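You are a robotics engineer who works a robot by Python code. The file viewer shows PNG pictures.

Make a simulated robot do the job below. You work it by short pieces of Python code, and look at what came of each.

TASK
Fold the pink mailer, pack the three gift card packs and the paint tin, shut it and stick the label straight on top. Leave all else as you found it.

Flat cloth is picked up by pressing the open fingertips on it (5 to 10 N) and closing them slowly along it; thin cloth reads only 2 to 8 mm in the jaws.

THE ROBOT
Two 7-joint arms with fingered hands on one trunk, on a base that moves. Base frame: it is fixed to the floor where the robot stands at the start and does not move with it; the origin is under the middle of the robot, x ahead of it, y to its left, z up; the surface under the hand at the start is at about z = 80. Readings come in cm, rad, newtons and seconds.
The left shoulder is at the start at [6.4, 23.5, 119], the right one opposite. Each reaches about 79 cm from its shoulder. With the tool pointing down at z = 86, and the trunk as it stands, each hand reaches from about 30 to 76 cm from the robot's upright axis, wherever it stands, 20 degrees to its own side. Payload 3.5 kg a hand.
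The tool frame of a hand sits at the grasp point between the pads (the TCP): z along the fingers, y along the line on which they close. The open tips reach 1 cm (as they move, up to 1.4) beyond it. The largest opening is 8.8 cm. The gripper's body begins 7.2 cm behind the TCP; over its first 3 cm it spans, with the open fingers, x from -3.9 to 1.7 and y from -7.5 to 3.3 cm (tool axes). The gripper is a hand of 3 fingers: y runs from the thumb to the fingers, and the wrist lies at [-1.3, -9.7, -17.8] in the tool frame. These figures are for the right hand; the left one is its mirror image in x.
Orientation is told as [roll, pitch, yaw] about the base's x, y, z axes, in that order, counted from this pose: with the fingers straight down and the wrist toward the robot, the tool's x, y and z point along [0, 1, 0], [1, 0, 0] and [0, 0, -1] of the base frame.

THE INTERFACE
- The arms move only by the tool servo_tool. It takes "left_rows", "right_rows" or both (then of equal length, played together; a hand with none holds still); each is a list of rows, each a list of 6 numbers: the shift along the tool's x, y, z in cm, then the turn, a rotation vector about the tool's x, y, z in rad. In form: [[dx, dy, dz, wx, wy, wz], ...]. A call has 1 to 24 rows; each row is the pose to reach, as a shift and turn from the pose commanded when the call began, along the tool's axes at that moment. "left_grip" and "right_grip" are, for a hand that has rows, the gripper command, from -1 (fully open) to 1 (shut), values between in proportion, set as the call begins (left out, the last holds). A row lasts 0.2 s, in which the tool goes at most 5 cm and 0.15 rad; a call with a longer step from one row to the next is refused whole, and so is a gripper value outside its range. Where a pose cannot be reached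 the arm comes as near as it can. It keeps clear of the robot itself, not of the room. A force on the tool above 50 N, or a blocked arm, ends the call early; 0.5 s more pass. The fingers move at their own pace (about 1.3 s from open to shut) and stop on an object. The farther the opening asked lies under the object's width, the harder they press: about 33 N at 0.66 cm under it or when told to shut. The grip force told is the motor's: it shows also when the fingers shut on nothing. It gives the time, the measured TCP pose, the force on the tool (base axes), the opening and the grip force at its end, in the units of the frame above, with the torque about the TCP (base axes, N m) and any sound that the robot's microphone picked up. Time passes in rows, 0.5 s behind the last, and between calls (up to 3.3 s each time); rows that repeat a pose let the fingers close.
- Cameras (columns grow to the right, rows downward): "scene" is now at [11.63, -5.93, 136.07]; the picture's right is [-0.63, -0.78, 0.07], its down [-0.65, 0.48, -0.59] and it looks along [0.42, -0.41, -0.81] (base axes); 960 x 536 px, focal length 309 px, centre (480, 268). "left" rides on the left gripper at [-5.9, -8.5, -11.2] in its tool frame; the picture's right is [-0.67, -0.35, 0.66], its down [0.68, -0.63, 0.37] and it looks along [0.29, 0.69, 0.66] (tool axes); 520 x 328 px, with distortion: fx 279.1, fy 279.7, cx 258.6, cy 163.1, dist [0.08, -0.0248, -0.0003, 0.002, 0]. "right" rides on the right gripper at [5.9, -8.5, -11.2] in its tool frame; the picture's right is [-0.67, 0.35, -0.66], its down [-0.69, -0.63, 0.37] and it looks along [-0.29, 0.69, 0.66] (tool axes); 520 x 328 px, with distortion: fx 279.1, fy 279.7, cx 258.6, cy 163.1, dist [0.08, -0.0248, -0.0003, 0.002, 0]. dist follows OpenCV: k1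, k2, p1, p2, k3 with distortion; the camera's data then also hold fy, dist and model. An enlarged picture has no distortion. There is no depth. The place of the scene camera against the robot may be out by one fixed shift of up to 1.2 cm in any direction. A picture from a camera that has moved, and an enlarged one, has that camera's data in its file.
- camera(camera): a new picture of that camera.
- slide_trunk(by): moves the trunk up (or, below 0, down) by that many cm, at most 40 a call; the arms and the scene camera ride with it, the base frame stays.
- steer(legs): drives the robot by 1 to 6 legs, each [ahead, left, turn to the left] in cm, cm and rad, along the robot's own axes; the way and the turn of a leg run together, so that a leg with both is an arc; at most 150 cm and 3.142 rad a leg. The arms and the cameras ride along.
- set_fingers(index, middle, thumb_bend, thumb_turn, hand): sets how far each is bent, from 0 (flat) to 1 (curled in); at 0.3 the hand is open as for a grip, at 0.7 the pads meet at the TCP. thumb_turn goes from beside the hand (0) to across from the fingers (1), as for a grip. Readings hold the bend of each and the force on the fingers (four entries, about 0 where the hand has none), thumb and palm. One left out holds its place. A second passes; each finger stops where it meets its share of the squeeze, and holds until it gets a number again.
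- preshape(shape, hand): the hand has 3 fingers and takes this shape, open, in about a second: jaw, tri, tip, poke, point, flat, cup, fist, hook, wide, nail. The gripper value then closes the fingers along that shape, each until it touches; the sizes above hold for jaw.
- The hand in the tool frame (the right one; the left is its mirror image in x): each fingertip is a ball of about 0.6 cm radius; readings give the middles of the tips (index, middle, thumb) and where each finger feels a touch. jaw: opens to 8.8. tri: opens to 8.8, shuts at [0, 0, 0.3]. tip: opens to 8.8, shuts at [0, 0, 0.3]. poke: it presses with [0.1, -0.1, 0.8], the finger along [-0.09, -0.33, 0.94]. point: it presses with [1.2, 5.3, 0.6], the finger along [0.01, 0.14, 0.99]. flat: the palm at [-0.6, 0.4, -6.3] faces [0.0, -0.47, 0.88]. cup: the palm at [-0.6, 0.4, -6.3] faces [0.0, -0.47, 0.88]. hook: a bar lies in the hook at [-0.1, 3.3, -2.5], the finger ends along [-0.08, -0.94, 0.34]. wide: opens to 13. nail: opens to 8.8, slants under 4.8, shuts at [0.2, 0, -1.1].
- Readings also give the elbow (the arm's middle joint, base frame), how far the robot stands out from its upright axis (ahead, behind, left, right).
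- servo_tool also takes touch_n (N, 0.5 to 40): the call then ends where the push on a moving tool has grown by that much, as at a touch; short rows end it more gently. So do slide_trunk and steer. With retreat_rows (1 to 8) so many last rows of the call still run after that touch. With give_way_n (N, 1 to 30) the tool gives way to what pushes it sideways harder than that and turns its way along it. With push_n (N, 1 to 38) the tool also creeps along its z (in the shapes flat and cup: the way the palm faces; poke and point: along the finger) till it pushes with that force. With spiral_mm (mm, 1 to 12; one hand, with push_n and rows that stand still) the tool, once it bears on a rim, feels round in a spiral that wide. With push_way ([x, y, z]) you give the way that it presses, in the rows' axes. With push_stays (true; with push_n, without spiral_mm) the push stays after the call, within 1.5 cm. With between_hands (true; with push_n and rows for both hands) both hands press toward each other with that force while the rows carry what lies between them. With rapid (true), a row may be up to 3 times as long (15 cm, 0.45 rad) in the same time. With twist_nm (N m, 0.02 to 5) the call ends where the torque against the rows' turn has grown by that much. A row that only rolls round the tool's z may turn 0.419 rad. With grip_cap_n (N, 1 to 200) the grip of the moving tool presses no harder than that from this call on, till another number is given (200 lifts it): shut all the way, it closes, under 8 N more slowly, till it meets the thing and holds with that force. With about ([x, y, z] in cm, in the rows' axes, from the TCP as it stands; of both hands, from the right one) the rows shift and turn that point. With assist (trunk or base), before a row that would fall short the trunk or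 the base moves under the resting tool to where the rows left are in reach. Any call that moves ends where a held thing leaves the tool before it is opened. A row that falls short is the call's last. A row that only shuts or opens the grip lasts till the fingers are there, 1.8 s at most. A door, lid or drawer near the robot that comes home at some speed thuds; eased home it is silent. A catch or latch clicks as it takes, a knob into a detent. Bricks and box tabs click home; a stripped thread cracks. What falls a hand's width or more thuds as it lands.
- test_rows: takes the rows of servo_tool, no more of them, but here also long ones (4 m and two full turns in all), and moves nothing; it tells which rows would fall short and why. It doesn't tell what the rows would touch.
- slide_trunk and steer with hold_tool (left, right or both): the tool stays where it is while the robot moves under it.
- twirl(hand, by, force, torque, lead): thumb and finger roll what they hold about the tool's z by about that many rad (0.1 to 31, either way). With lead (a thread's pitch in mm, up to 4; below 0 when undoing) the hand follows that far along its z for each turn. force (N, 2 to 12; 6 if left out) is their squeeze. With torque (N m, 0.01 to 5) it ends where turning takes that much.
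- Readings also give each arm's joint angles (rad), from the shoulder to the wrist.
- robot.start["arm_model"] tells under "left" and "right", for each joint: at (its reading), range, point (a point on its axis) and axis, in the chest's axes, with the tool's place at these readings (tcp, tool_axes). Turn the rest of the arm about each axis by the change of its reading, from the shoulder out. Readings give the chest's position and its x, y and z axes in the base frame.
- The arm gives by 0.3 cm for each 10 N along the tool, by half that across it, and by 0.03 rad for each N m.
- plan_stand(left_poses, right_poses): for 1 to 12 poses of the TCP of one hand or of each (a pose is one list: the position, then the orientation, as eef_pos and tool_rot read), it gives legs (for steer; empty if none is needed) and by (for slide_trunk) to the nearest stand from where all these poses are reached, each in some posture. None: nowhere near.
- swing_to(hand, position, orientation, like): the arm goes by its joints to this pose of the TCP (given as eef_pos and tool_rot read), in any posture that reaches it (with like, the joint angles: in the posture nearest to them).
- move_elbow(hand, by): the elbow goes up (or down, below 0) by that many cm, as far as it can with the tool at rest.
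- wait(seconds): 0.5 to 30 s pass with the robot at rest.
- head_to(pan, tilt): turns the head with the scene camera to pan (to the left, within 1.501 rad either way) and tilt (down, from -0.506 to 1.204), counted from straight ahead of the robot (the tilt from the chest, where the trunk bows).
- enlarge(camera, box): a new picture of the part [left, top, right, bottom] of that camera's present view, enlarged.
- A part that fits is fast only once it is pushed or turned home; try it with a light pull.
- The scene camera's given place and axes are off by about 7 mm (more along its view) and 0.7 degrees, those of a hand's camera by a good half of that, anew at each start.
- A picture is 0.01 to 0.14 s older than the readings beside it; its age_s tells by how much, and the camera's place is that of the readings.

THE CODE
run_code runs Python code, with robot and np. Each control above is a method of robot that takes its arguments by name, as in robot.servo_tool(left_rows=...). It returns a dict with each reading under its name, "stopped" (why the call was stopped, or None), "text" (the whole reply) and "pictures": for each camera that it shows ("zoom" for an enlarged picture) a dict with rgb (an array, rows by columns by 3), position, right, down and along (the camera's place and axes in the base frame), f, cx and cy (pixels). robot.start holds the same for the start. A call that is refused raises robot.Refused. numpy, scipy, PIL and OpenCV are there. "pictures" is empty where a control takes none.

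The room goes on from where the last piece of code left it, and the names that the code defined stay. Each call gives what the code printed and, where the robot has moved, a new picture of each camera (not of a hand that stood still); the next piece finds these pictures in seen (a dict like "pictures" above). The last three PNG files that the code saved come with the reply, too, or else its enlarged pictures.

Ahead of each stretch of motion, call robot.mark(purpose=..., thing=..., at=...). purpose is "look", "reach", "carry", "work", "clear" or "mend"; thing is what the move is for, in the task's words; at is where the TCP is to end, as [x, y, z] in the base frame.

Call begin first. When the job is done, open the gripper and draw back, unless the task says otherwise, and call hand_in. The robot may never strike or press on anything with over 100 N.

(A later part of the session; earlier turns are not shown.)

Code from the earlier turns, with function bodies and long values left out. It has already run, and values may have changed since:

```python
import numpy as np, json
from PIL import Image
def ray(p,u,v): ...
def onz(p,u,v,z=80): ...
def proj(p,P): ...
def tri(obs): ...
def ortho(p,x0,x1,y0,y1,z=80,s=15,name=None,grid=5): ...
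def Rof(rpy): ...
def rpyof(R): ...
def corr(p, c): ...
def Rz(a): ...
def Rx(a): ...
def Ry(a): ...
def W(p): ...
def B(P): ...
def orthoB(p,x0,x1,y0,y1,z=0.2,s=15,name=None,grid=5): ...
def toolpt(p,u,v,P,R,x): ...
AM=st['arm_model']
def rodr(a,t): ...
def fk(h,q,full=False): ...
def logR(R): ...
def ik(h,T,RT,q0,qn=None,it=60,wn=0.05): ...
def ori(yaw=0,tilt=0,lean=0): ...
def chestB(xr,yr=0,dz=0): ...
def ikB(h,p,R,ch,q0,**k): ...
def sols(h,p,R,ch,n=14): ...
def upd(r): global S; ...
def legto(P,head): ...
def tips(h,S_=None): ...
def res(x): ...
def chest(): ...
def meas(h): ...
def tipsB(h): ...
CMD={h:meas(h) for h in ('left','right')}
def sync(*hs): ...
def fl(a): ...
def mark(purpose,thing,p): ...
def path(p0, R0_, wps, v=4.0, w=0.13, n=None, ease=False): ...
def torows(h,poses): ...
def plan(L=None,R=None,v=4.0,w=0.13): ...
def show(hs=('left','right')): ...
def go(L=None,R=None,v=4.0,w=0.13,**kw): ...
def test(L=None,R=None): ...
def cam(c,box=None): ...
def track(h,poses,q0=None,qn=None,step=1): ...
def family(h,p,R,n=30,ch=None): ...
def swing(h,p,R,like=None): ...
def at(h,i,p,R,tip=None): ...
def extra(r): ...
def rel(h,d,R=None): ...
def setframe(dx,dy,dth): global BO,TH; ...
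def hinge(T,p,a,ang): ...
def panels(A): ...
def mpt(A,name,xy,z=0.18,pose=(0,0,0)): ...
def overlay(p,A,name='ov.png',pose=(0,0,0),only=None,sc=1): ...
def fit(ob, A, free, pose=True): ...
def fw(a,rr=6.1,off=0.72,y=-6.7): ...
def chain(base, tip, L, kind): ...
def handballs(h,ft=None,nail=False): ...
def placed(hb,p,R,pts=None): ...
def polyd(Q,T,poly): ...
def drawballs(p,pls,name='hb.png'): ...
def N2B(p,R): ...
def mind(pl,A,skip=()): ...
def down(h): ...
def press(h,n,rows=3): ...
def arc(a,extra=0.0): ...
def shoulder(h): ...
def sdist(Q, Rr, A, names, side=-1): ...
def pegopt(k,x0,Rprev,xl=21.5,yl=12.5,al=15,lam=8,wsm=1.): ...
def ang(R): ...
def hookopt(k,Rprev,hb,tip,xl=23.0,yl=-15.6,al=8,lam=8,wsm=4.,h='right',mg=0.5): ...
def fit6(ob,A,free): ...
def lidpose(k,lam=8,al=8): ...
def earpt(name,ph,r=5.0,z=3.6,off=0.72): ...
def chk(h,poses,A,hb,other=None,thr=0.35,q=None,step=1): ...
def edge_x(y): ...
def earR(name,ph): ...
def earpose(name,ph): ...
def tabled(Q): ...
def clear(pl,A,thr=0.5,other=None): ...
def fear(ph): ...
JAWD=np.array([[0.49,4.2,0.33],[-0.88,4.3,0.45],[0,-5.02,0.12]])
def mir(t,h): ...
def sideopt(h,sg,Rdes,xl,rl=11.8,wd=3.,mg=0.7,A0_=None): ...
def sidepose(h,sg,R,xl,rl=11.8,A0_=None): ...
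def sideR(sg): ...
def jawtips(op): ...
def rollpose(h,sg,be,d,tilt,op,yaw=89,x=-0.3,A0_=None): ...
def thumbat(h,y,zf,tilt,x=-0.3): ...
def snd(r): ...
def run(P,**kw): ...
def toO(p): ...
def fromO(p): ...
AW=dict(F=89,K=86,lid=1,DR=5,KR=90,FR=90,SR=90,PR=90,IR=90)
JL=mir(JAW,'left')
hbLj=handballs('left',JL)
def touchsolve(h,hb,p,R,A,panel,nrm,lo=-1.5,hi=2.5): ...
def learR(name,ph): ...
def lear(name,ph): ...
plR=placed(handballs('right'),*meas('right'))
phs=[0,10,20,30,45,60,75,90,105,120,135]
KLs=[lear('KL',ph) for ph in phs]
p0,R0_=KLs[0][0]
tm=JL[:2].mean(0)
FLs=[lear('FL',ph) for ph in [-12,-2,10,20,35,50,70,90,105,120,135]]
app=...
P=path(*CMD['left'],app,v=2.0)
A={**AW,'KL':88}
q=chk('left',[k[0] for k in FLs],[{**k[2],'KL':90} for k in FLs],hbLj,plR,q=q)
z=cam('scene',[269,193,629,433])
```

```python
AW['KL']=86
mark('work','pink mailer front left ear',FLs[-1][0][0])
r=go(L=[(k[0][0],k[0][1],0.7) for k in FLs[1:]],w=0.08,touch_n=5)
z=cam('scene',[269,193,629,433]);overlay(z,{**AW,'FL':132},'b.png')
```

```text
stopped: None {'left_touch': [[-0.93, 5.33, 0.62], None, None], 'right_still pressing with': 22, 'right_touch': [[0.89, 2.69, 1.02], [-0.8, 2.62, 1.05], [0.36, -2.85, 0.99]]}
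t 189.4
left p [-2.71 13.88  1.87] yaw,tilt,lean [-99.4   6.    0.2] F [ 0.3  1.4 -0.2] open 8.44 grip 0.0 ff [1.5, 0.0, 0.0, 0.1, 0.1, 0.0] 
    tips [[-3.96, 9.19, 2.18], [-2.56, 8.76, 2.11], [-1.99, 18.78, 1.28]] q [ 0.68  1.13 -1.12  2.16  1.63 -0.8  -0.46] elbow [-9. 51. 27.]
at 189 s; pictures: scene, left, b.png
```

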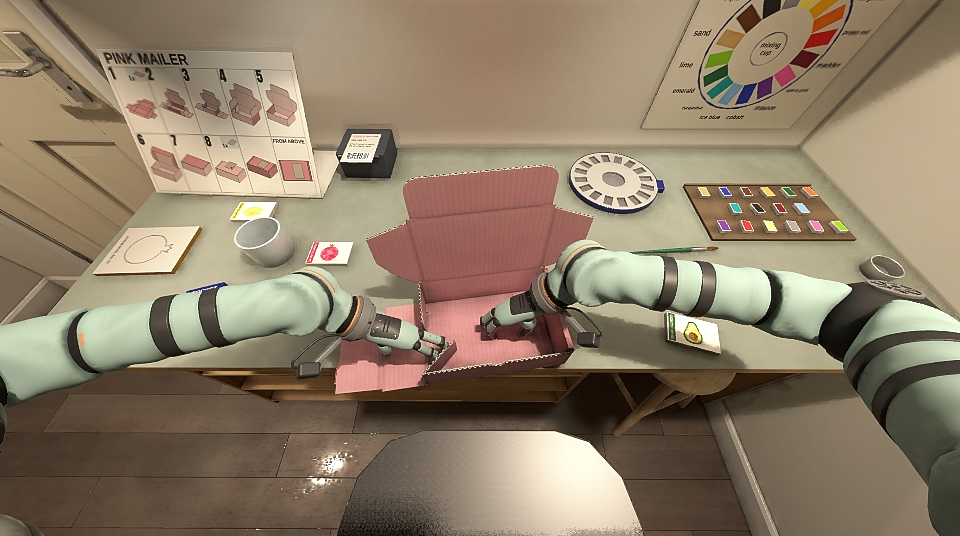

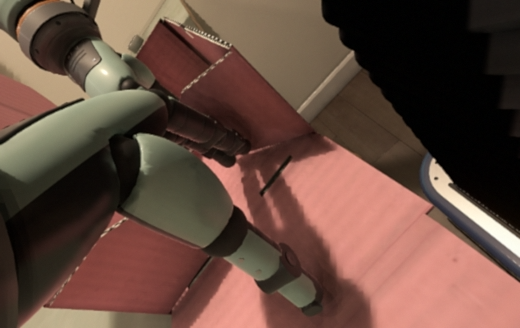

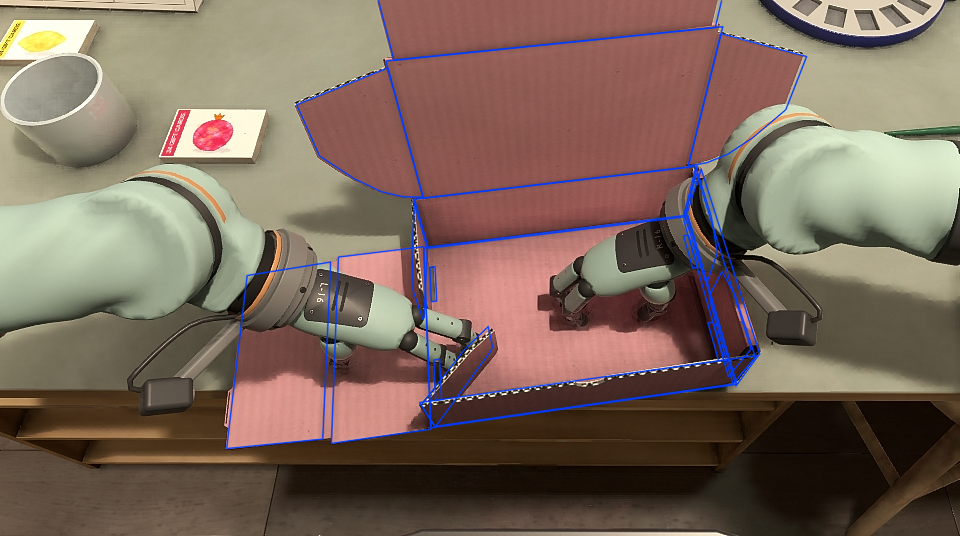

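```python
AW['FL']=89
def sL(sg):
    R=ori(-np.interp(sg,[0,15,30,45,60,75,88],[27,31,39,50,64,78,88]),np.interp(sg,[0,15,30,45,60,88],[62,61,57,52,49,48]))
    return sidepose('left',sg,R,np.interp(sg,[0,13,24,40,88],[-5.0,-4.9,-3.3,-2.4,-0.5]),12.3)
sgs=[0,6,13,18,24,32,40,48,56]
SLs=[sL(s) for s in sgs]
e0,Re0=SLs[0][0]
app=[lear('FL',112)[0],lear('FL',92)[0],at('left',0,[-4.2,16.5,3.6],ori(-66,14),tm),at('left',0,[-7.5,21,4.2],ori(-50,26),tm),at('left',0,[-10.3,24.8,1.0],ori(-33,50),tm),(e0+[-4.3,1.4,-0.8],Re0),(e0+[-0.1,0,-0.7],Re0)]
P=path(*CMD['left'],app,v=2.0)
q=chk('left',P,AW,hbLj,plR)
hbLd=handballs('left',mir(JAWD,'left'))
q=chk('left',[k[0] for k in SLs],[k[1] for k in SLs],hbLd,plR,q=q)
test(L=app+[k[0] for k in SLs])
```

```text
0 [-2.8 15.2  1.9] [-92.   6.   0.] [ 0.62  1.19 -1.09  2.2   1.51 -0.74 -0.32] 0.0 [('FL', 'i0', -0.8), ('FL', 'i1', -0.5), ('FL', 'i2', 0.3), ('FL', 'm0', -0.1)]
1 [-3.1 17.   1.9] [-85.   6.  -0.] [ 0.54  1.25 -1.05  2.26  1.36 -0.68 -0.18] 0.0 [('FL', 'i1', -0.2), ('FL', 'i2', -0.3), ('FL', 'm0', -0.4), ('FL', 'm1', -0.8), ('FL', 'm2', -0.8)]
2 [-4.1 18.4  2.1] [-79.   8.   0.] [ 0.4   1.31 -0.98  2.32  1.19 -0.58 -0.06] 0.0 []
3 [-5.2 19.6  2.3] [-73.  11.   0.] [ 0.21  1.34 -0.87  2.37  0.99 -0.49  0.07] 0.0 []
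4 [-6.3 20.8  2.6] [-66.  14.   0.] [-0.01  1.35 -0.72  2.41  0.8  -0.41  0.19] 0.0 []
5 [-7.7 22.   2.5] [-61.  18.   0.] [-0.27  1.3  -0.56  2.42  0.6  -0.31  0.23] 0.0 []
6 [-9.2 23.2  2.4] [-55.  22.   0.] [-0.5   1.21 -0.42  2.41  0.46 -0.19  0.22] 0.0 []
7 [-10.6  24.4   2.2] [-50.  26.   0.] [-0.68  1.11 -0.34  2.39  0.36 -0.05  0.16] 0.0 []
8 [-11.2  24.9   1. ] [-46.  32.   1.] [-0.74  1.   -0.34  2.3   0.25  0.14  0.06] 0.0 []
9 [-11.9  25.4  -0.2] [-42.  38.   1.] [-0.78  0.89 -0.35  2.2   0.17  0.34 -0.02] 0.0 []
10 [-12.5  25.9  -1.3] [-38.  44.   1.] [-0.79  0.8  -0.37  2.08  0.1   0.54 -0.11] 0.0 []
11 [-13.1  26.4  -2.5] [-34.  49.   0.] [-0.79  0.71 -0.39  1.96  0.03  0.75 -0.18] 0.0 []
12 [-12.6  26.5  -4.2] [-31.  54.   0.] [-0.73  0.63 -0.41  1.82 -0.03  0.92 -0.24] 0.0 []
13 [-11.9  26.6  -5.9] [-29.  59.   0.] [-0.66  0.56 -0.42  1.66 -0.08  1.09 -0.29] 0.0 []
14 [-10.9  26.5  -7.1] [-27.  62.   0.] [-0.6   0.51 -0.43  1.56 -0.12  1.19 -0.32] 0.0 []
15 [-9.1 25.9 -7. ] [-27.  62.   0.] [-0.56  0.5  -0.42  1.57 -0.09  1.13 -0.31] 0.0 []
16 [-7.3 25.3 -7. ] [-27.  62.   0.] [-0.52  0.49 -0.42  1.57 -0.07  1.08 -0.29] 0.0 [('IL', 'm0', -0.1), ('IL', 'm1', -0.1)]
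0 [-7.2 25.3 -6.3] [-27.  62.   0.] [-0.54  0.5  -0.42  1.6  -0.06  1.06 -0.28] 0.0 [('IL', 'm0', -0.0), ('IL', 'm1', -0.0)]
1 [-7.1 25.6 -4.8] [-29.  62.   0.] [-0.56  0.54 -0.41  1.68 -0.04  1.01 -0.25] 0.0 [('IL', 'm0', -0.0), ('IL', 'm1', -0.0)]
2 [-7.1 25.6 -2.8] [-30.  61.   0.] [-0.59  0.6  -0.4   1.77 -0.02  0.95 -0.21] 0.0 [('IL', 'm0', -0.0), ('IL', 'm1', -0.0)]
3 [-6.3 25.5 -1.4] [-33.  60.   0.] [-0.59  0.65 -0.39  1.84  0.01  0.87 -0.17] 0.0 [('IL', 'i0', 0.2), ('IL', 'i1', 0.2), ('IL', 'm0', -0.0), ('IL', 'm1', -0.0)]
4 [-5.5 25.2  0.2] [-36.  59.   0.] [-0.58  0.72 -0.38  1.92  0.05  0.78 -0.11] 0.0 [('IL', 'i0', -0.0), ('IL', 'i1', -0.0), ('IL', 'm0', 0.1), ('IL', 'm1', 0.0)]
5 [-5.  24.7  2.2] [-40.  56.   0.] [-0.57  0.82 -0.37  2.01  0.08  0.68 -0.03] 0.0 [('IL', 'i0', -0.0), ('IL', 'i1', -0.0), ('IL', 'i2', 0.2), ('IL', 'm1', 0.1), ('IL', 'm2', 0.3)]
6 [-4.5 23.9  4.1] [-46.  54.   0.] [-0.53  0.94 -0.38  2.09  0.12  0.59  0.06] 0.0 [('IL', 'i0', 0.0), ('IL', 'i1', -0.0), ('IL', 'i2', -0.0), ('IL', 'm1', 0.2), ('IL', 'm2', 0.2)]
7 [-4.  23.   5.7] [-53.  51.   0.] [-0.46  1.07 -0.41  2.14  0.13  0.53  0.16] 0.0 [('IL', 'i1', -0.0), ('IL', 'i2', -0.0), ('IL', 'm1', 0.2), ('IL', 'm2', 0.2)]
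8 [-3.4 21.8  7. ] [-60.  50.   0.] [-0.33  1.2  -0.48  2.16  0.13  0.53  0.25] 0.0 [('IL', 'i1', 0.1), ('IL', 'i2', -0.0), ('IL', 'm1', 0.2), ('IL', 'm2', 0.2)]
every row is in reach
left fingertips at the last pose, as now bent (base frame): [[30.7, -16.1, 90.6], [32.0, -15.6, 90.7], [28.4, -10.0, 83.2]]
at 190 s; pictures: scene
```

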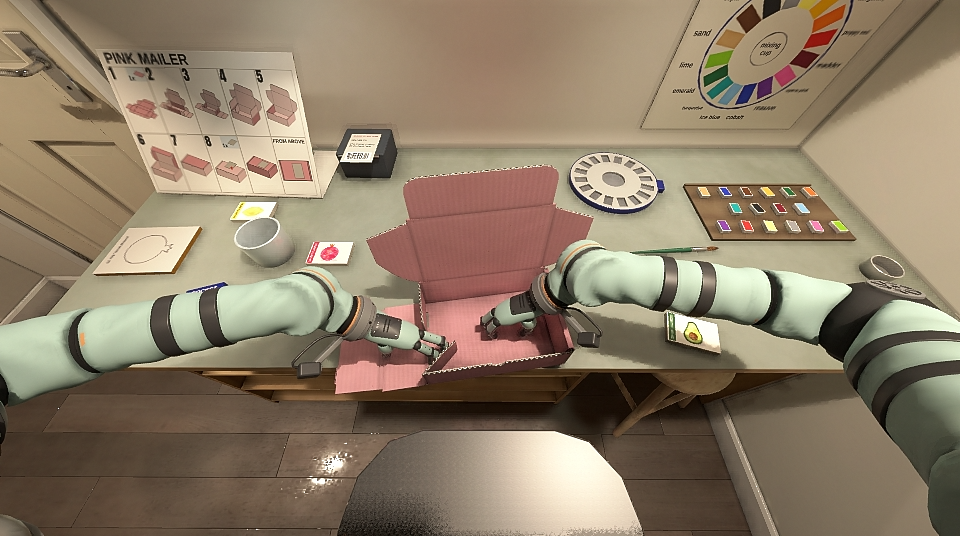

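```python
mark('reach','pink mailer left side flap',app[-1][0])
r=go(L=[(a[0],a[1],v) for a,v in zip(app,[1.6,1.6,2.5,2.5,2.5,2.0,1.4])],w=0.1)
z=cam('scene',[269,223,629,463]);overlay(z,AW,'b.png')
```

```text
stopped: None {'right_still pressing with': 22, 'right_touch': [[0.79, 2.79, 0.99], [-0.68, 2.39, 1.05], [0.37, -3.06, 0.85]]}
t 194.2
left p [-7.32 25.21 -7.01] yaw,tilt,lean [-27.2  62.2   0. ] F [0.1 0.1 0.2] open 8.43 grip 0.0 ff [0.0, 0.0, 0.2, 0.0, 0.0, 0.0] 
    tips [[-5.37, 23.68, -2.82], [-4.56, 24.89, -2.7], [-9.37, 26.17, -11.45]] q [-0.52  0.51 -0.45  1.57 -0.04  1.1  -0.32] elbow [-41.  44.  15.]
at 194 s; pictures: scene, left, b.png
```

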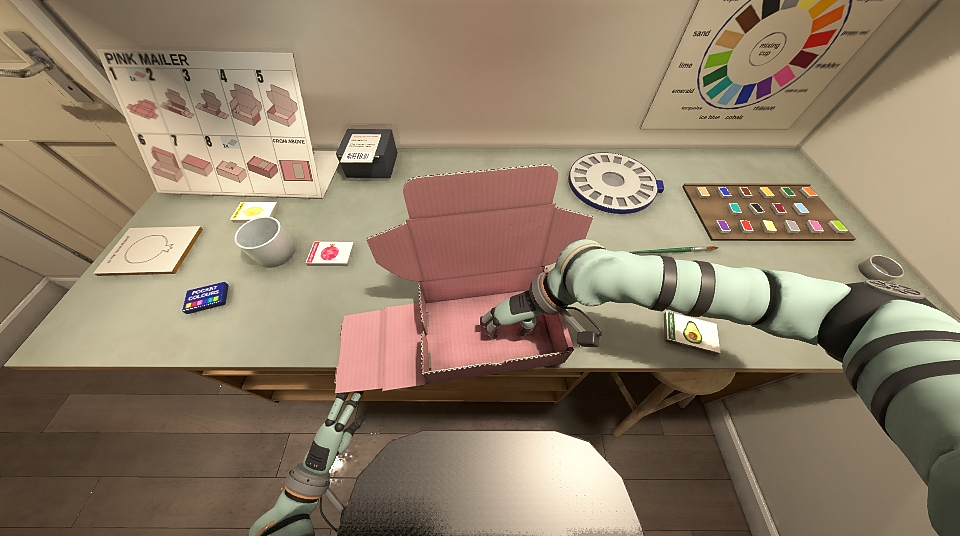

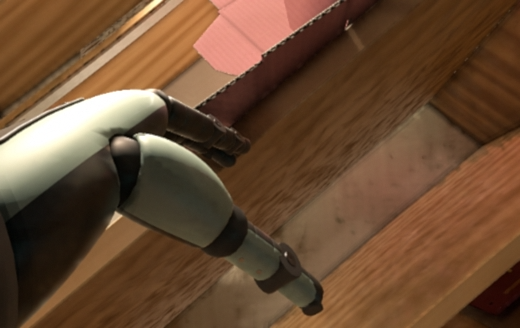

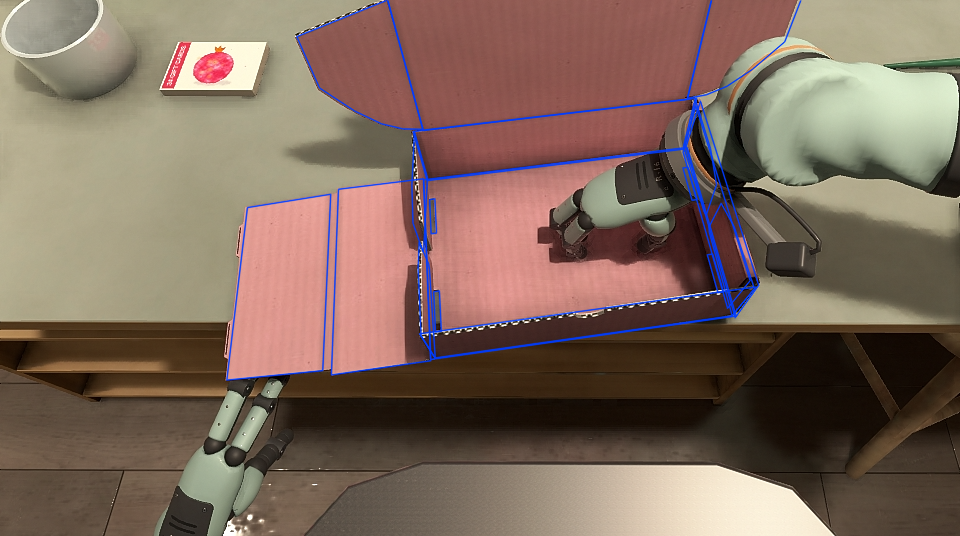

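```python
AW['FL']=86;AW['KL']=86
seq=[(66,14,4.3,48,70,-1.6),(76,15,4.3,48,80,-1),(88,16,4.3,46,88,-.4),(89,30,4.3,41,89,-.3),(89,45,4.3,36,89,-.3),(89,60,4.3,31,89,-.3),(89,75,4.25,26,89,-.3),(89,90,4.2,22,89,-.3)]
RLs=[rollpose('left',sg,be,d,tilt,5.0,yaw,x) for sg,be,d,tilt,yaw,x in seq]
mark('work','pink mailer left side wall',RLs[2][0][0])
r=go(L=[(k[0][0],k[0][1],1.2) for k in SLs],w=0.08,touch_n=14)
z=cam('scene',[269,193,629,433]);overlay(z,{**AW,'SL':56,'PL':2,'IL':2},'b.png')
hb5=handballs('left',mir(jawtips(5.0),'left'))
q=chk('left',[k[0] for k in RLs],[k[1] for k in RLs],hb5,plR)
```

```text
stopped: None {'left_touch': [[-0.87, 5.37, 0.56], None, None], 'right_still pressing with': 22, 'right_touch': [[0.93, 2.75, 1.04], [-0.76, 2.37, 1.03], [0.38, -3.07, 1.03]]}
t 201.1
left p [-3.43 22.08  6.94] yaw,tilt,lean [-60.   49.7   0.2] F [ 0.5  1.5 -1.3] open 8.27 grip 0.0 ff [1.0, 0.0, 0.0, 0.0, 0.0, 0.0] 
    tips [[-2.18, 18.91, 10.65], [-0.85, 19.55, 10.59], [-5.08, 24.79, 3.1]] q [-0.33  1.22 -0.49  2.16  0.16  0.54  0.21] elbow [-29.  57.  27.]
0 [-2.6 18.6  9.5] [-70.  48.   0.] [-0.05  1.32 -0.66  2.21  0.13  0.47  0.39] 0.0 [('IL', 'i1', 0.0), ('IL', 'i2', -0.2), ('IL', 'm1', 0.0), ('IL', 'm2', 0.0)]
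1 [-1.6 16.6 10.1] [-80.  48.   0.] [ 0.25  1.35 -0.89  2.14  0.    0.57  0.53] 0.0 [('IL', 'i2', -0.1), ('IL', 'm1', 0.3), ('IL', 'm2', 0.1)]
2 [-0.7 14.1 10.5] [-88.  46.   0.] [ 0.52  1.32 -1.08  2.08 -0.13  0.6   0.7 ] 0.0 [('IL', 'i2', 0.0), ('IL', 'm2', 0.0)]
3 [-0.5 12.9 10.4] [-89.  41.   0.] [ 0.65  1.33 -1.17  2.12 -0.17  0.48  0.84] 0.0 [('IL', 'i2', 0.0), ('IL', 'm2', 0.0)]
4 [-0.5 12.  10.1] [-89.  36.   0.] [ 0.78  1.33 -1.29  2.16 -0.21  0.36  0.98] 0.0 [('IL', 'i2', 0.0), ('IL', 'm2', 0.0)]
5 [-0.5 11.2  9.6] [-89.  31.   0.] [ 0.94  1.31 -1.45  2.19 -0.24  0.24  1.11] 0.0 [('IL', 'i2', 0.0), ('IL', 'm2', 0.0)]
6 [-0.5 10.7  8.8] [-89.  26.   0.] [ 1.12  1.29 -1.62  2.2  -0.26  0.13  1.23] 0.0 [('IL', 'i2', 0.0), ('IL', 'm2', 0.0)]
7 [-0.5 10.4  7.9] [-89.  22.   0.] [ 1.25  1.24 -1.76  2.2  -0.25  0.05  1.3 ] 0.0 [('IL', 'i2', 0.0), ('IL', 'm2', 0.0)]
at 201 s; pictures: scene, left, b.png
```

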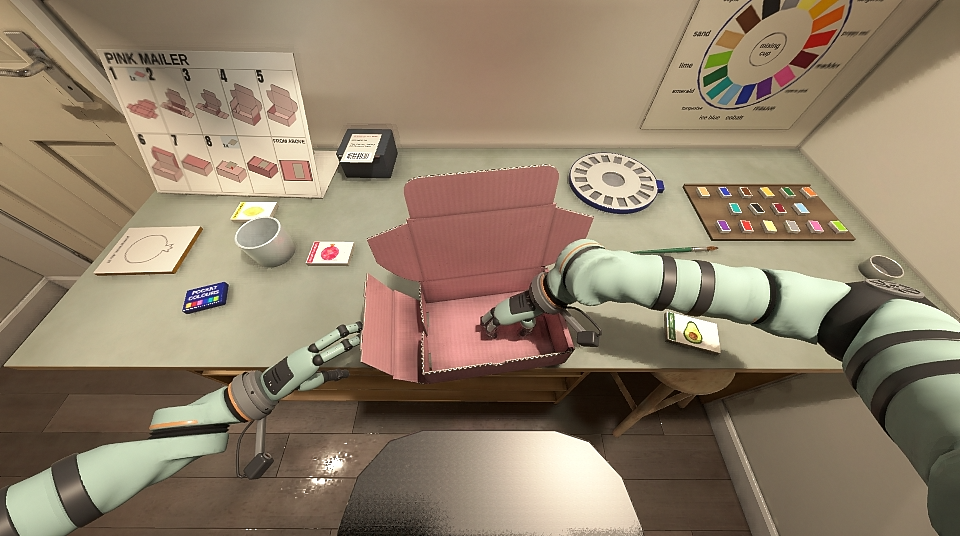

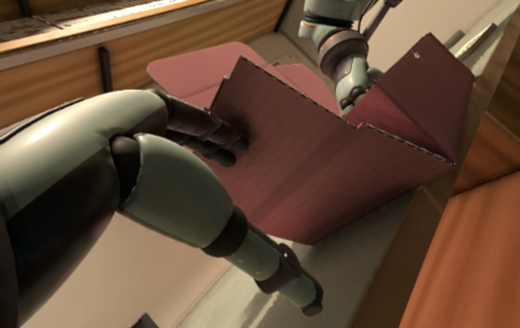

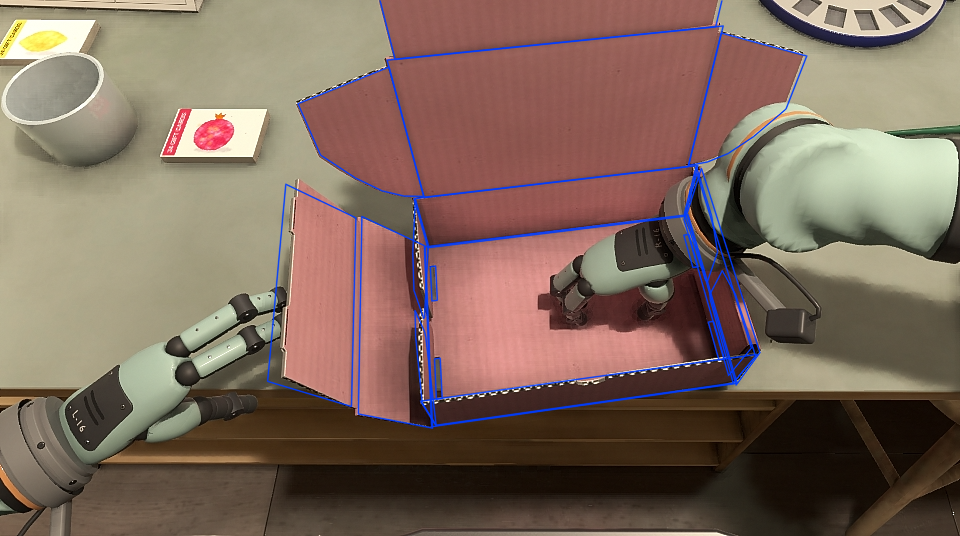

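```python
TS_=[thumbat('left',13.05,7.6,18),thumbat('left',12.95,6.0,14),thumbat('left',12.95,4.5,10)]
test(L=[k[0] for k in RLs]+TS_+[(np.array([-0.3,11.6,3.1]),ori(-90,2))])
mark('work','pink mailer left side wall',RLs[-1][0][0])
r=go(L=[(k[0][0],k[0][1],0.9) for k in RLs],w=0.06,touch_n=16,left_grip=-0.14)
print(snd(r))
z=cam('scene',[269,193,629,433]);overlay(z,RLs[-1][1],'b.png')
```

```text
every row is in reach
left fingertips at the last pose, as now bent (base frame): [[31.2, -28.1, 83.2], [32.6, -28.4, 83.1], [32.5, -18.3, 82.9]]
stopped: None {'left_touch': [None, [1.1, 3.06, 0.97], None], 'right_still pressing with': 22, 'right_touch': [[0.77, 2.9, 1.06], [-0.85, 2.39, 1.08], [0.29, -3.02, 0.98]]}
t 207.4
left p [-0.43 10.51  7.94] yaw,tilt,lean [-89.   22.3   0.1] F [1.  1.  1.9] open 4.99 grip 0.0 ff [0.1, 2.2, 0.0, 0.0, 0.0, 0.0] 
    tips [[-0.9, 7.54, 8.73], [0.56, 7.48, 8.81], [-0.45, 13.42, 6.49]] q [ 1.23  1.26 -1.75  2.22 -0.26  0.06  1.3 ] elbow [-4. 50. 37.]
[]
at 207 s; pictures: scene, left, b.png
```

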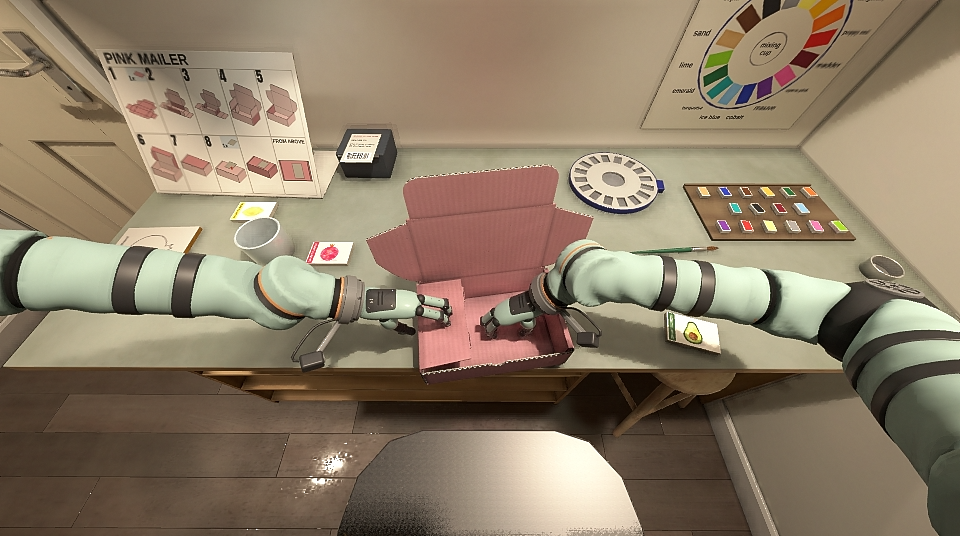

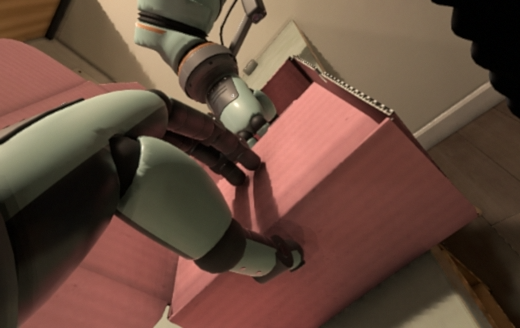

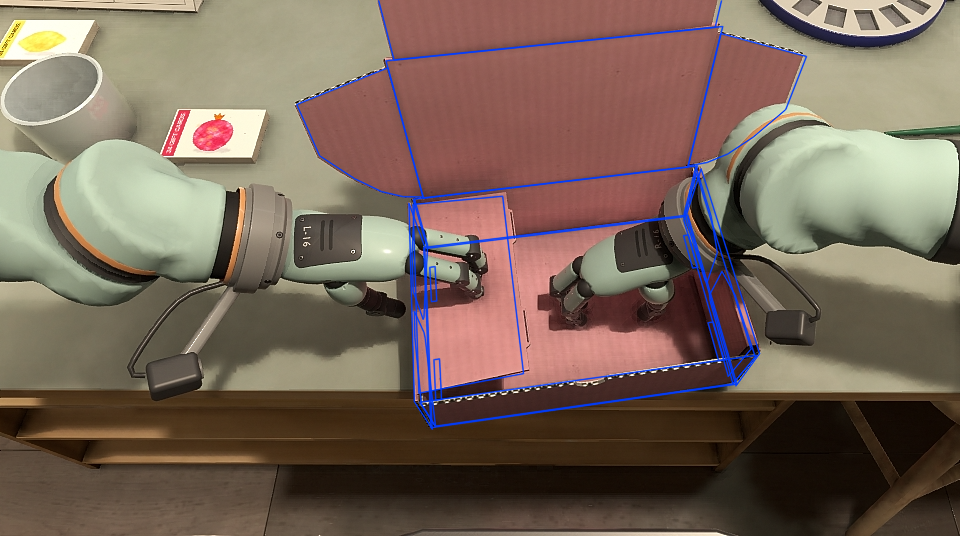

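```python
mark('work','pink mailer left side wall',TS_[-1][0])
r=go(L=[(k[0],k[1],0.6) for k in TS_],w=0.05,touch_n=16)
print(snd(r))
z=cam('scene',[349,253,589,413]);overlay(z,{**AW,'SL':90,'PL':75,'IL':70},'b.png')
```

```text
stopped: None {'left_touch': [[-0.45, 2.83, 0.66], [0.9, 3.0, 0.68], None], 'right_still pressing with': 22, 'right_touch': [[0.75, 2.68, 0.96], [-0.8, 2.6, 1.04], [0.31, -3.04, 0.95]]}
t 209.5
left p [-0.23  9.94  4.32] yaw,tilt,lean [-90.1  10.1   0. ] F [ 0.3 -0.5  2.4] open 5.02 grip 0.0 ff [1.2, 1.3, 0.0, 0.0, 0.0, 0.0] 
    tips [[-0.79, 6.72, 4.58], [0.64, 6.89, 4.54], [-0.2, 13.1, 3.52]] q [ 1.54  1.06 -2.08  2.16 -0.14 -0.11  1.4 ] elbow [ 1. 43. 40.]
[]
at 209 s; pictures: scene, left, b.png
```

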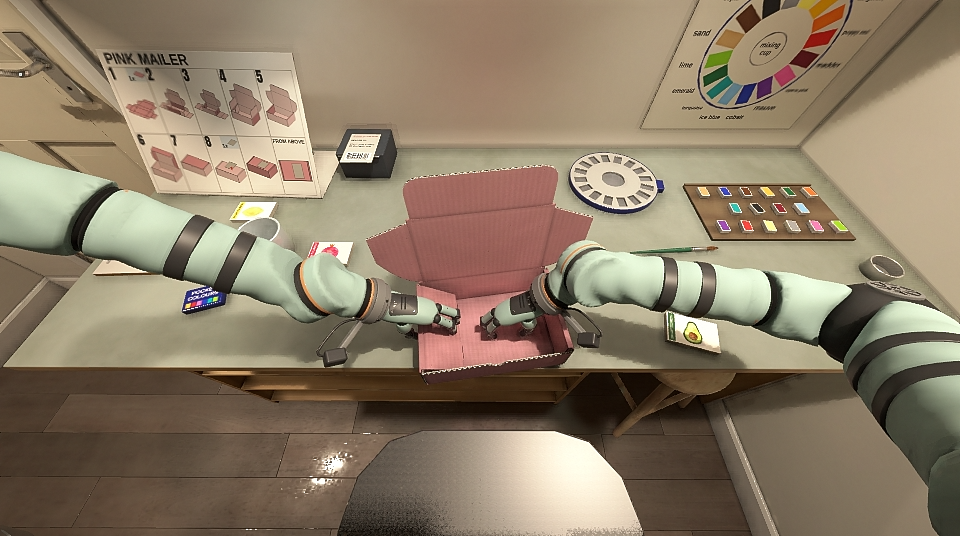

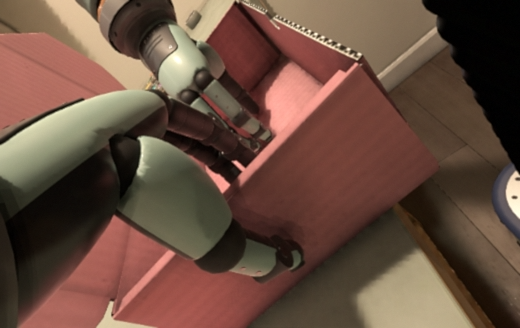

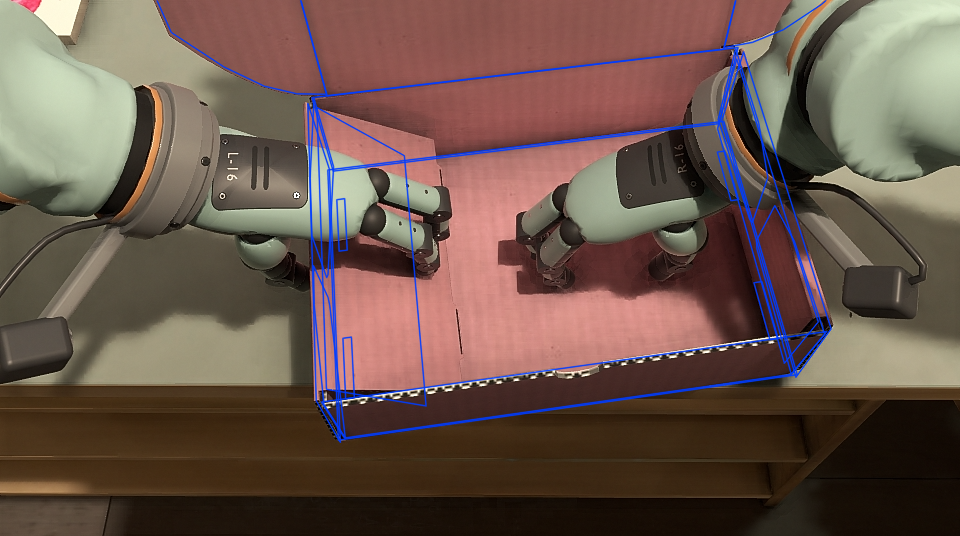

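```python
tgt=(np.array([-0.3,11.75,3.1]),ori(-90,2))
mark('work','pink mailer left side wall',tgt[0])
r=go(L=[tgt],v=0.6,w=0.05,hold=9,left_grip=1,grip_cap_n=200)
print(snd(r))
z=cam('scene',[349,253,589,413]);overlay(z,{**AW,'SL':90,'PL':90,'IL':90},'b.png')
```

```text
stopped: None {'left_mean force': [-0.37, -1.11, 1.47], 'left_touch': [[-0.6, 2.86, 0.52], [1.06, 2.97, 0.58], None], 'right_mean force': [-0.95, 1.71, 22.07], 'right_still pressing with': 22, 'right_touch': [[0.81, 2.7, 1.0], [-0.84, 2.48, 0.96], [0.36, -2.89, 0.98]]}
t 212.6
left p [-0.24 11.66  3.3 ] yaw,tilt,lean [-90.1   2.1   0. ] F [ 0.5 -2.1  1.2] open 3.81 grip 29.1 ff [1.6, 0.4, 0.0, 0.0, 0.0, 0.0] 
    tips [[-0.78, 8.35, 3.08], [0.72, 8.27, 3.13], [-0.24, 13.05, 3.02]] q [ 1.7   0.97 -2.26  2.16 -0.04 -0.17  1.43] elbow [ 2. 40. 43.]
[]
at 213 s; pictures: scene, right, left, b.png
```

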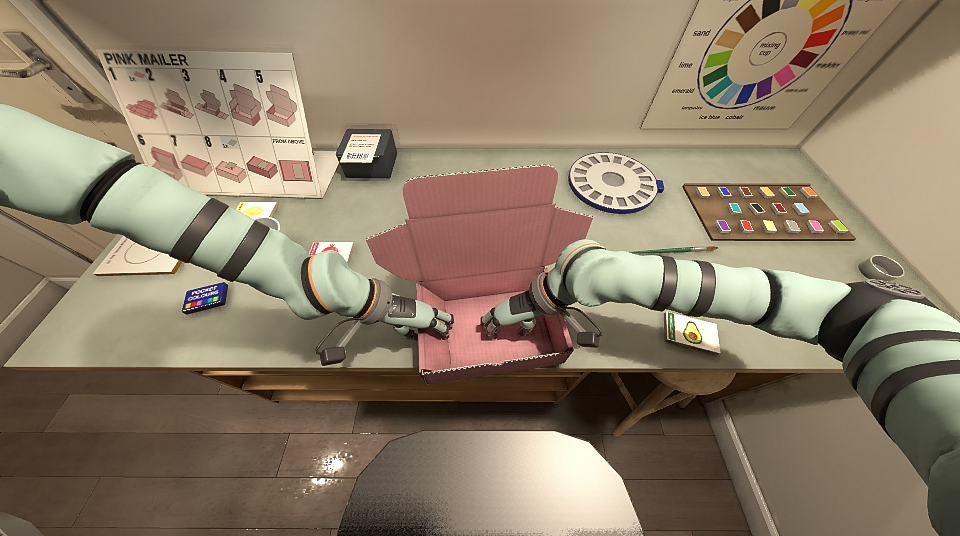

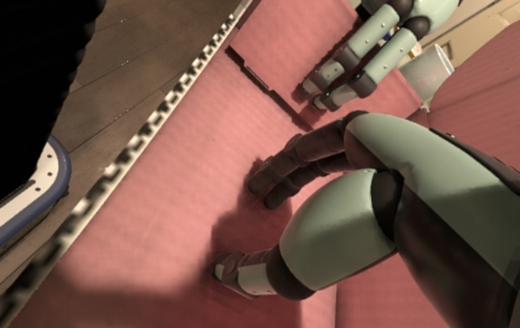

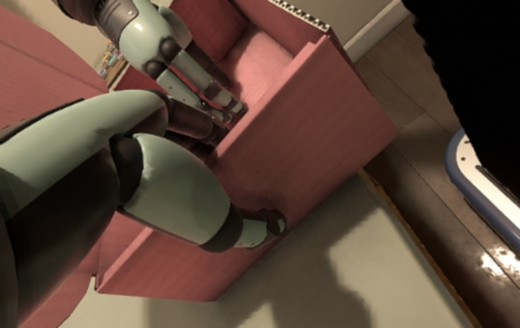

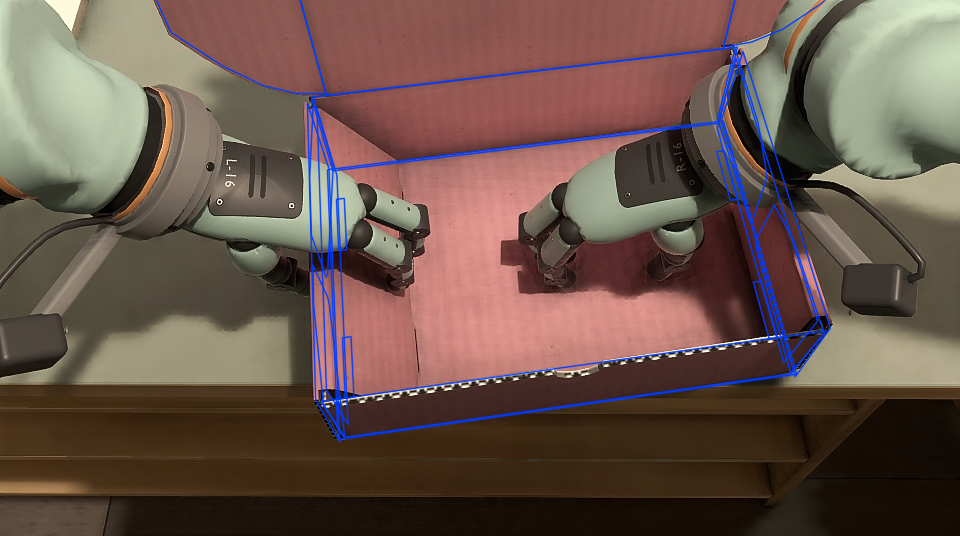

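```python
r=upd(robot.wait(seconds=1.5));print(snd(r),extra(r));show()
z=cam('scene',[349,253,589,413]);overlay(z,{**AW,'SL':90,'PL':90,'IL':90},'b.png')
```

```text
[] {'left_mean force': [2.02, 6.27, -0.11], 'left_touch': [[-0.57, 1.26, 0.17], [0.96, 1.35, 0.18], [-0.05, 0.39, -0.05]], 'right_mean force': [-0.06, -0.86, 20.34], 'right_still pressing with': 22, 'right_touch': [[0.8, 1.98, 0.86], [-0.86, 2.05, 0.94], [0.37, -1.95, 0.92]]}
left p [-0.19 11.81  3.03] yaw,tilt,lean [-89.8   2.    0.1] F [1.6 4.5 1. ] open 1.42 grip 32.9 ff [15.5, 5.9, 0.0, 0.0, 25.6, 0.1] 
    tips [[-0.69, 10.2, 2.84], [0.75, 10.06, 3.01], [-0.28, 11.73, 3.03]] q [ 1.69  0.98 -2.26  2.16 -0.04 -0.17  1.43] elbow [ 2. 40. 43.]
right p [-0.87 -3.12  1.11] yaw,tilt,lean [82.5  0.6  0.1] F [ 0.2  0.2 22.5] open 3.31 grip 1.0 ff [11.1, 3.8, 0.1, 0.0, 7.5, 0.0] 
    tips [[-1.0, -1.16, 0.98], [0.34, -1.09, 0.85], [-1.01, -4.8, 1.06]] q [ 0.88  0.81 -1.2   1.97  1.48 -0.98 -0.1 ] elbow [-14. -38.  23.]
at 215 s; pictures: scene, right, left, b.png
```

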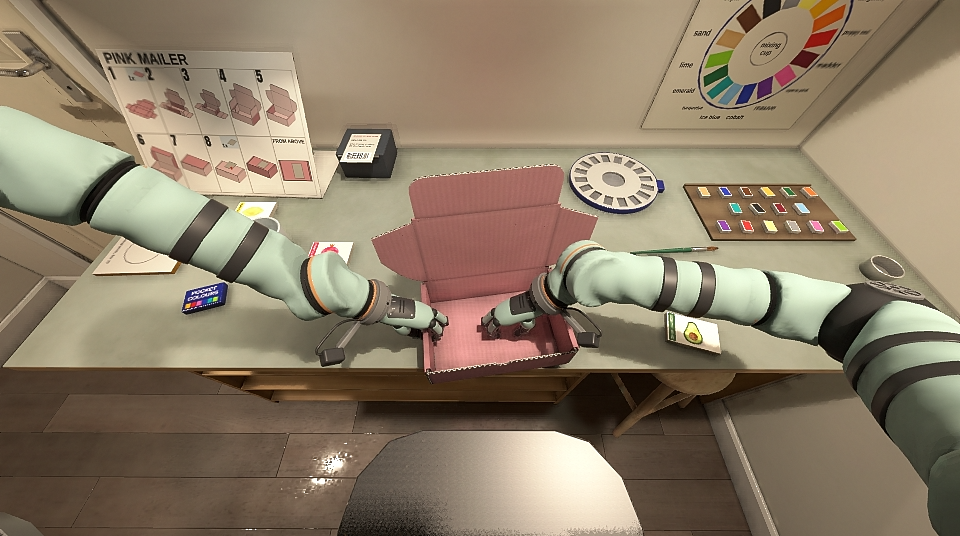

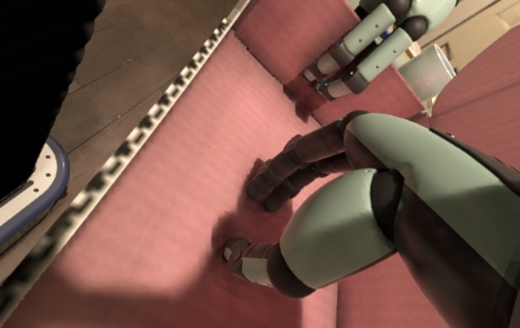

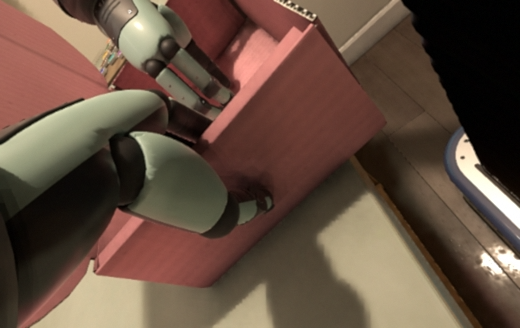

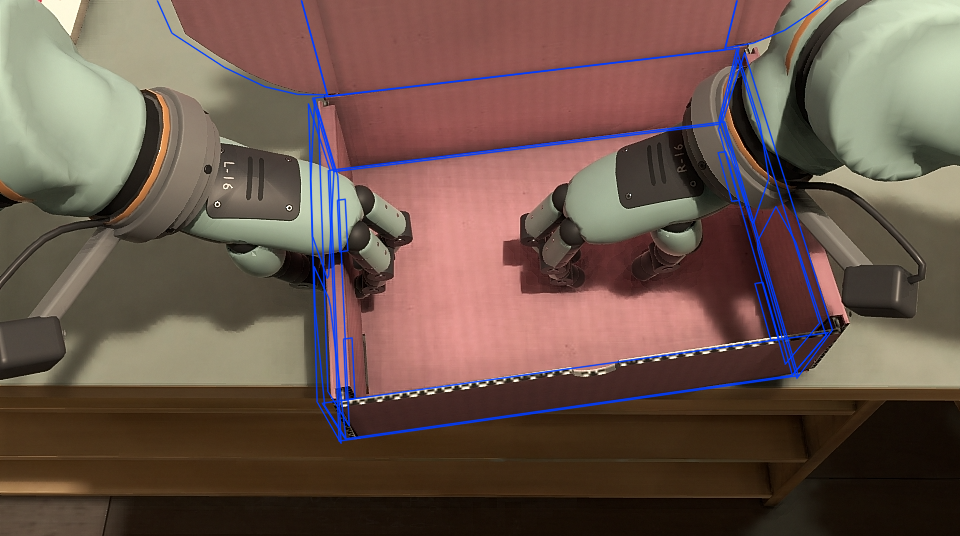

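```python
print(r['text'])
z=cam('scene',[405,325,475,390]);Image.fromarray(z['rgb']).save('a.png')
z=cam('right',[200,0,400,126]);Image.fromarray(z['rgb']).save('b.png')
z=cam('scene',[520,325,600,385]);Image.fromarray(z['rgb']).save('c.png')
```

```text
t: 215.3
left_eef_pos: [32.23, -23.04, 83.08]
left_tool_rot: [0.001, -0.035, -1.648]
left_force: [2.0, 4.4, 1.0]
left_mean force: [2.02, 6.27, -0.11]
left_wrist_torque: [-0.05, -0.01, 0.05]
left_opening: 1.42
left_grasp_force: 32.9
left_shape: jaw
left_bend: [0.62, 0.62, 0.72, 1.0]
left_finger forces: [15.5, 5.9, 0.0, 0.0, 25.6, 0.1]
left_fingertips: [[-0.5, 1.6, 0.25], [0.94, 1.75, 0.08], [-0.09, 0.08, 0.0]]
left_touch: [[-0.57, 1.26, 0.17], [0.96, 1.35, 0.18], [-0.05, 0.39, -0.05]]
left_joint angles: [1.691, 0.976, -2.257, 2.164, -0.037, -0.173, 1.429]
left_elbow: [36.63, 4.95, 123.04]
right_eef_pos: [30.36, -37.87, 81.16]
right_tool_rot: [0.001, -0.01, 1.36]
right_force: [0.2, 0.2, 22.5]
right_mean force: [-0.06, -0.86, 20.34]
right_still pressing with: 22
right_wrist_torque: [0.19, 0.04, -0.01]
right_opening: 3.31
right_grasp_force: 1.0
right_shape: jaw
right_bend: [0.58, 0.56, 0.56, 1.0]
right_finger forces: [11.1, 3.8, 0.1, 0.0, 7.5, 0.0]
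right_fingertips: [[0.38, 1.93, 0.15], [-0.94, 2.17, 0.28], [-0.08, -1.68, 0.03]]
right_touch: [[0.8, 1.98, 0.86], [-0.86, 2.05, 0.94], [0.37, -1.95, 0.92]]
right_joint angles: [0.885, 0.806, -1.201, 1.972, 1.478, -0.979, -0.105]
right_elbow: [13.97, -71.74, 103.45]
trunk travel left (down, up): [-25.5, 20.0]
robot x, y, heading: [-2.73, -26.27, -0.217]
stands out: [41.4, 24.4, 46.9, 46.6]
chest position: [-2.47, -26.41, 117.95]
chest axes: [[0.9701, -0.2175, -0.1073], [0.2187, 0.9758, -0.0011], [0.1049, -0.0224, 0.9942]]
head pan, tilt: [0.0, 0.857]
at 215 s; pictures: a.png, b.png, c.png
```

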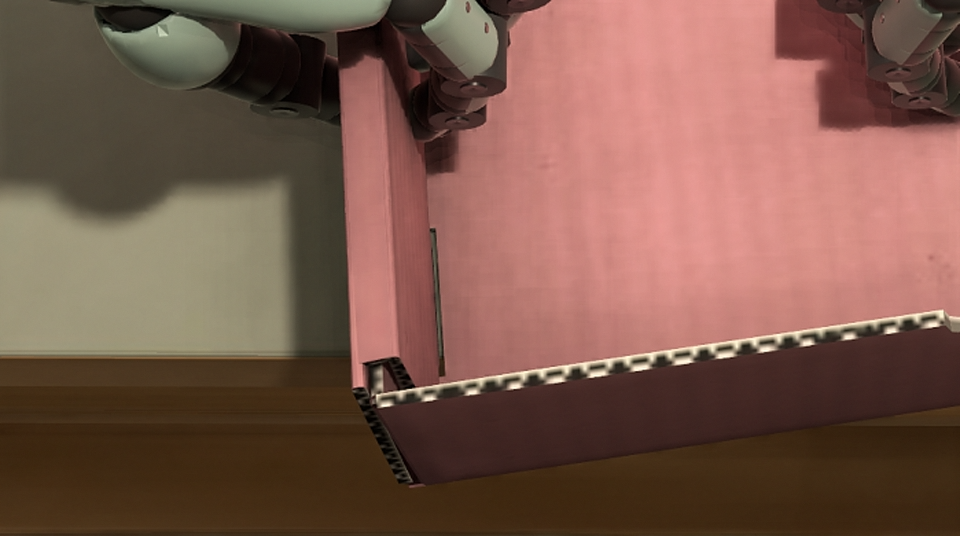

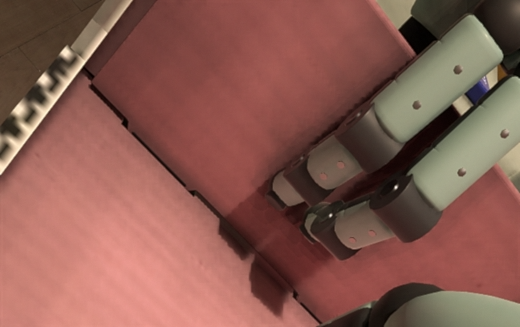

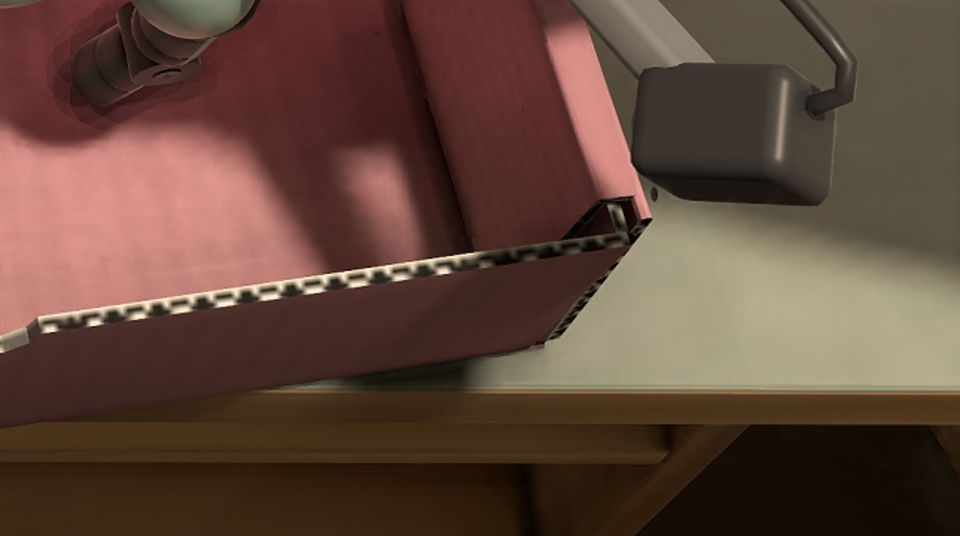

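```python
AW.update({'SL':90,'PL':90,'IL':90,'FL':90,'KL':90})
z=cam('scene',[349,153,629,393]);zz=z
overlay(z,AW,'b.png',pose=(0.03,-0.72,0),sc=2,only=['base','F','K','lid','tuck','DL','DR','SL','SR'])
print(z['rgb'].shape)
```

```text
(536, 960, 3)
at 215 s; pictures: b.png
```

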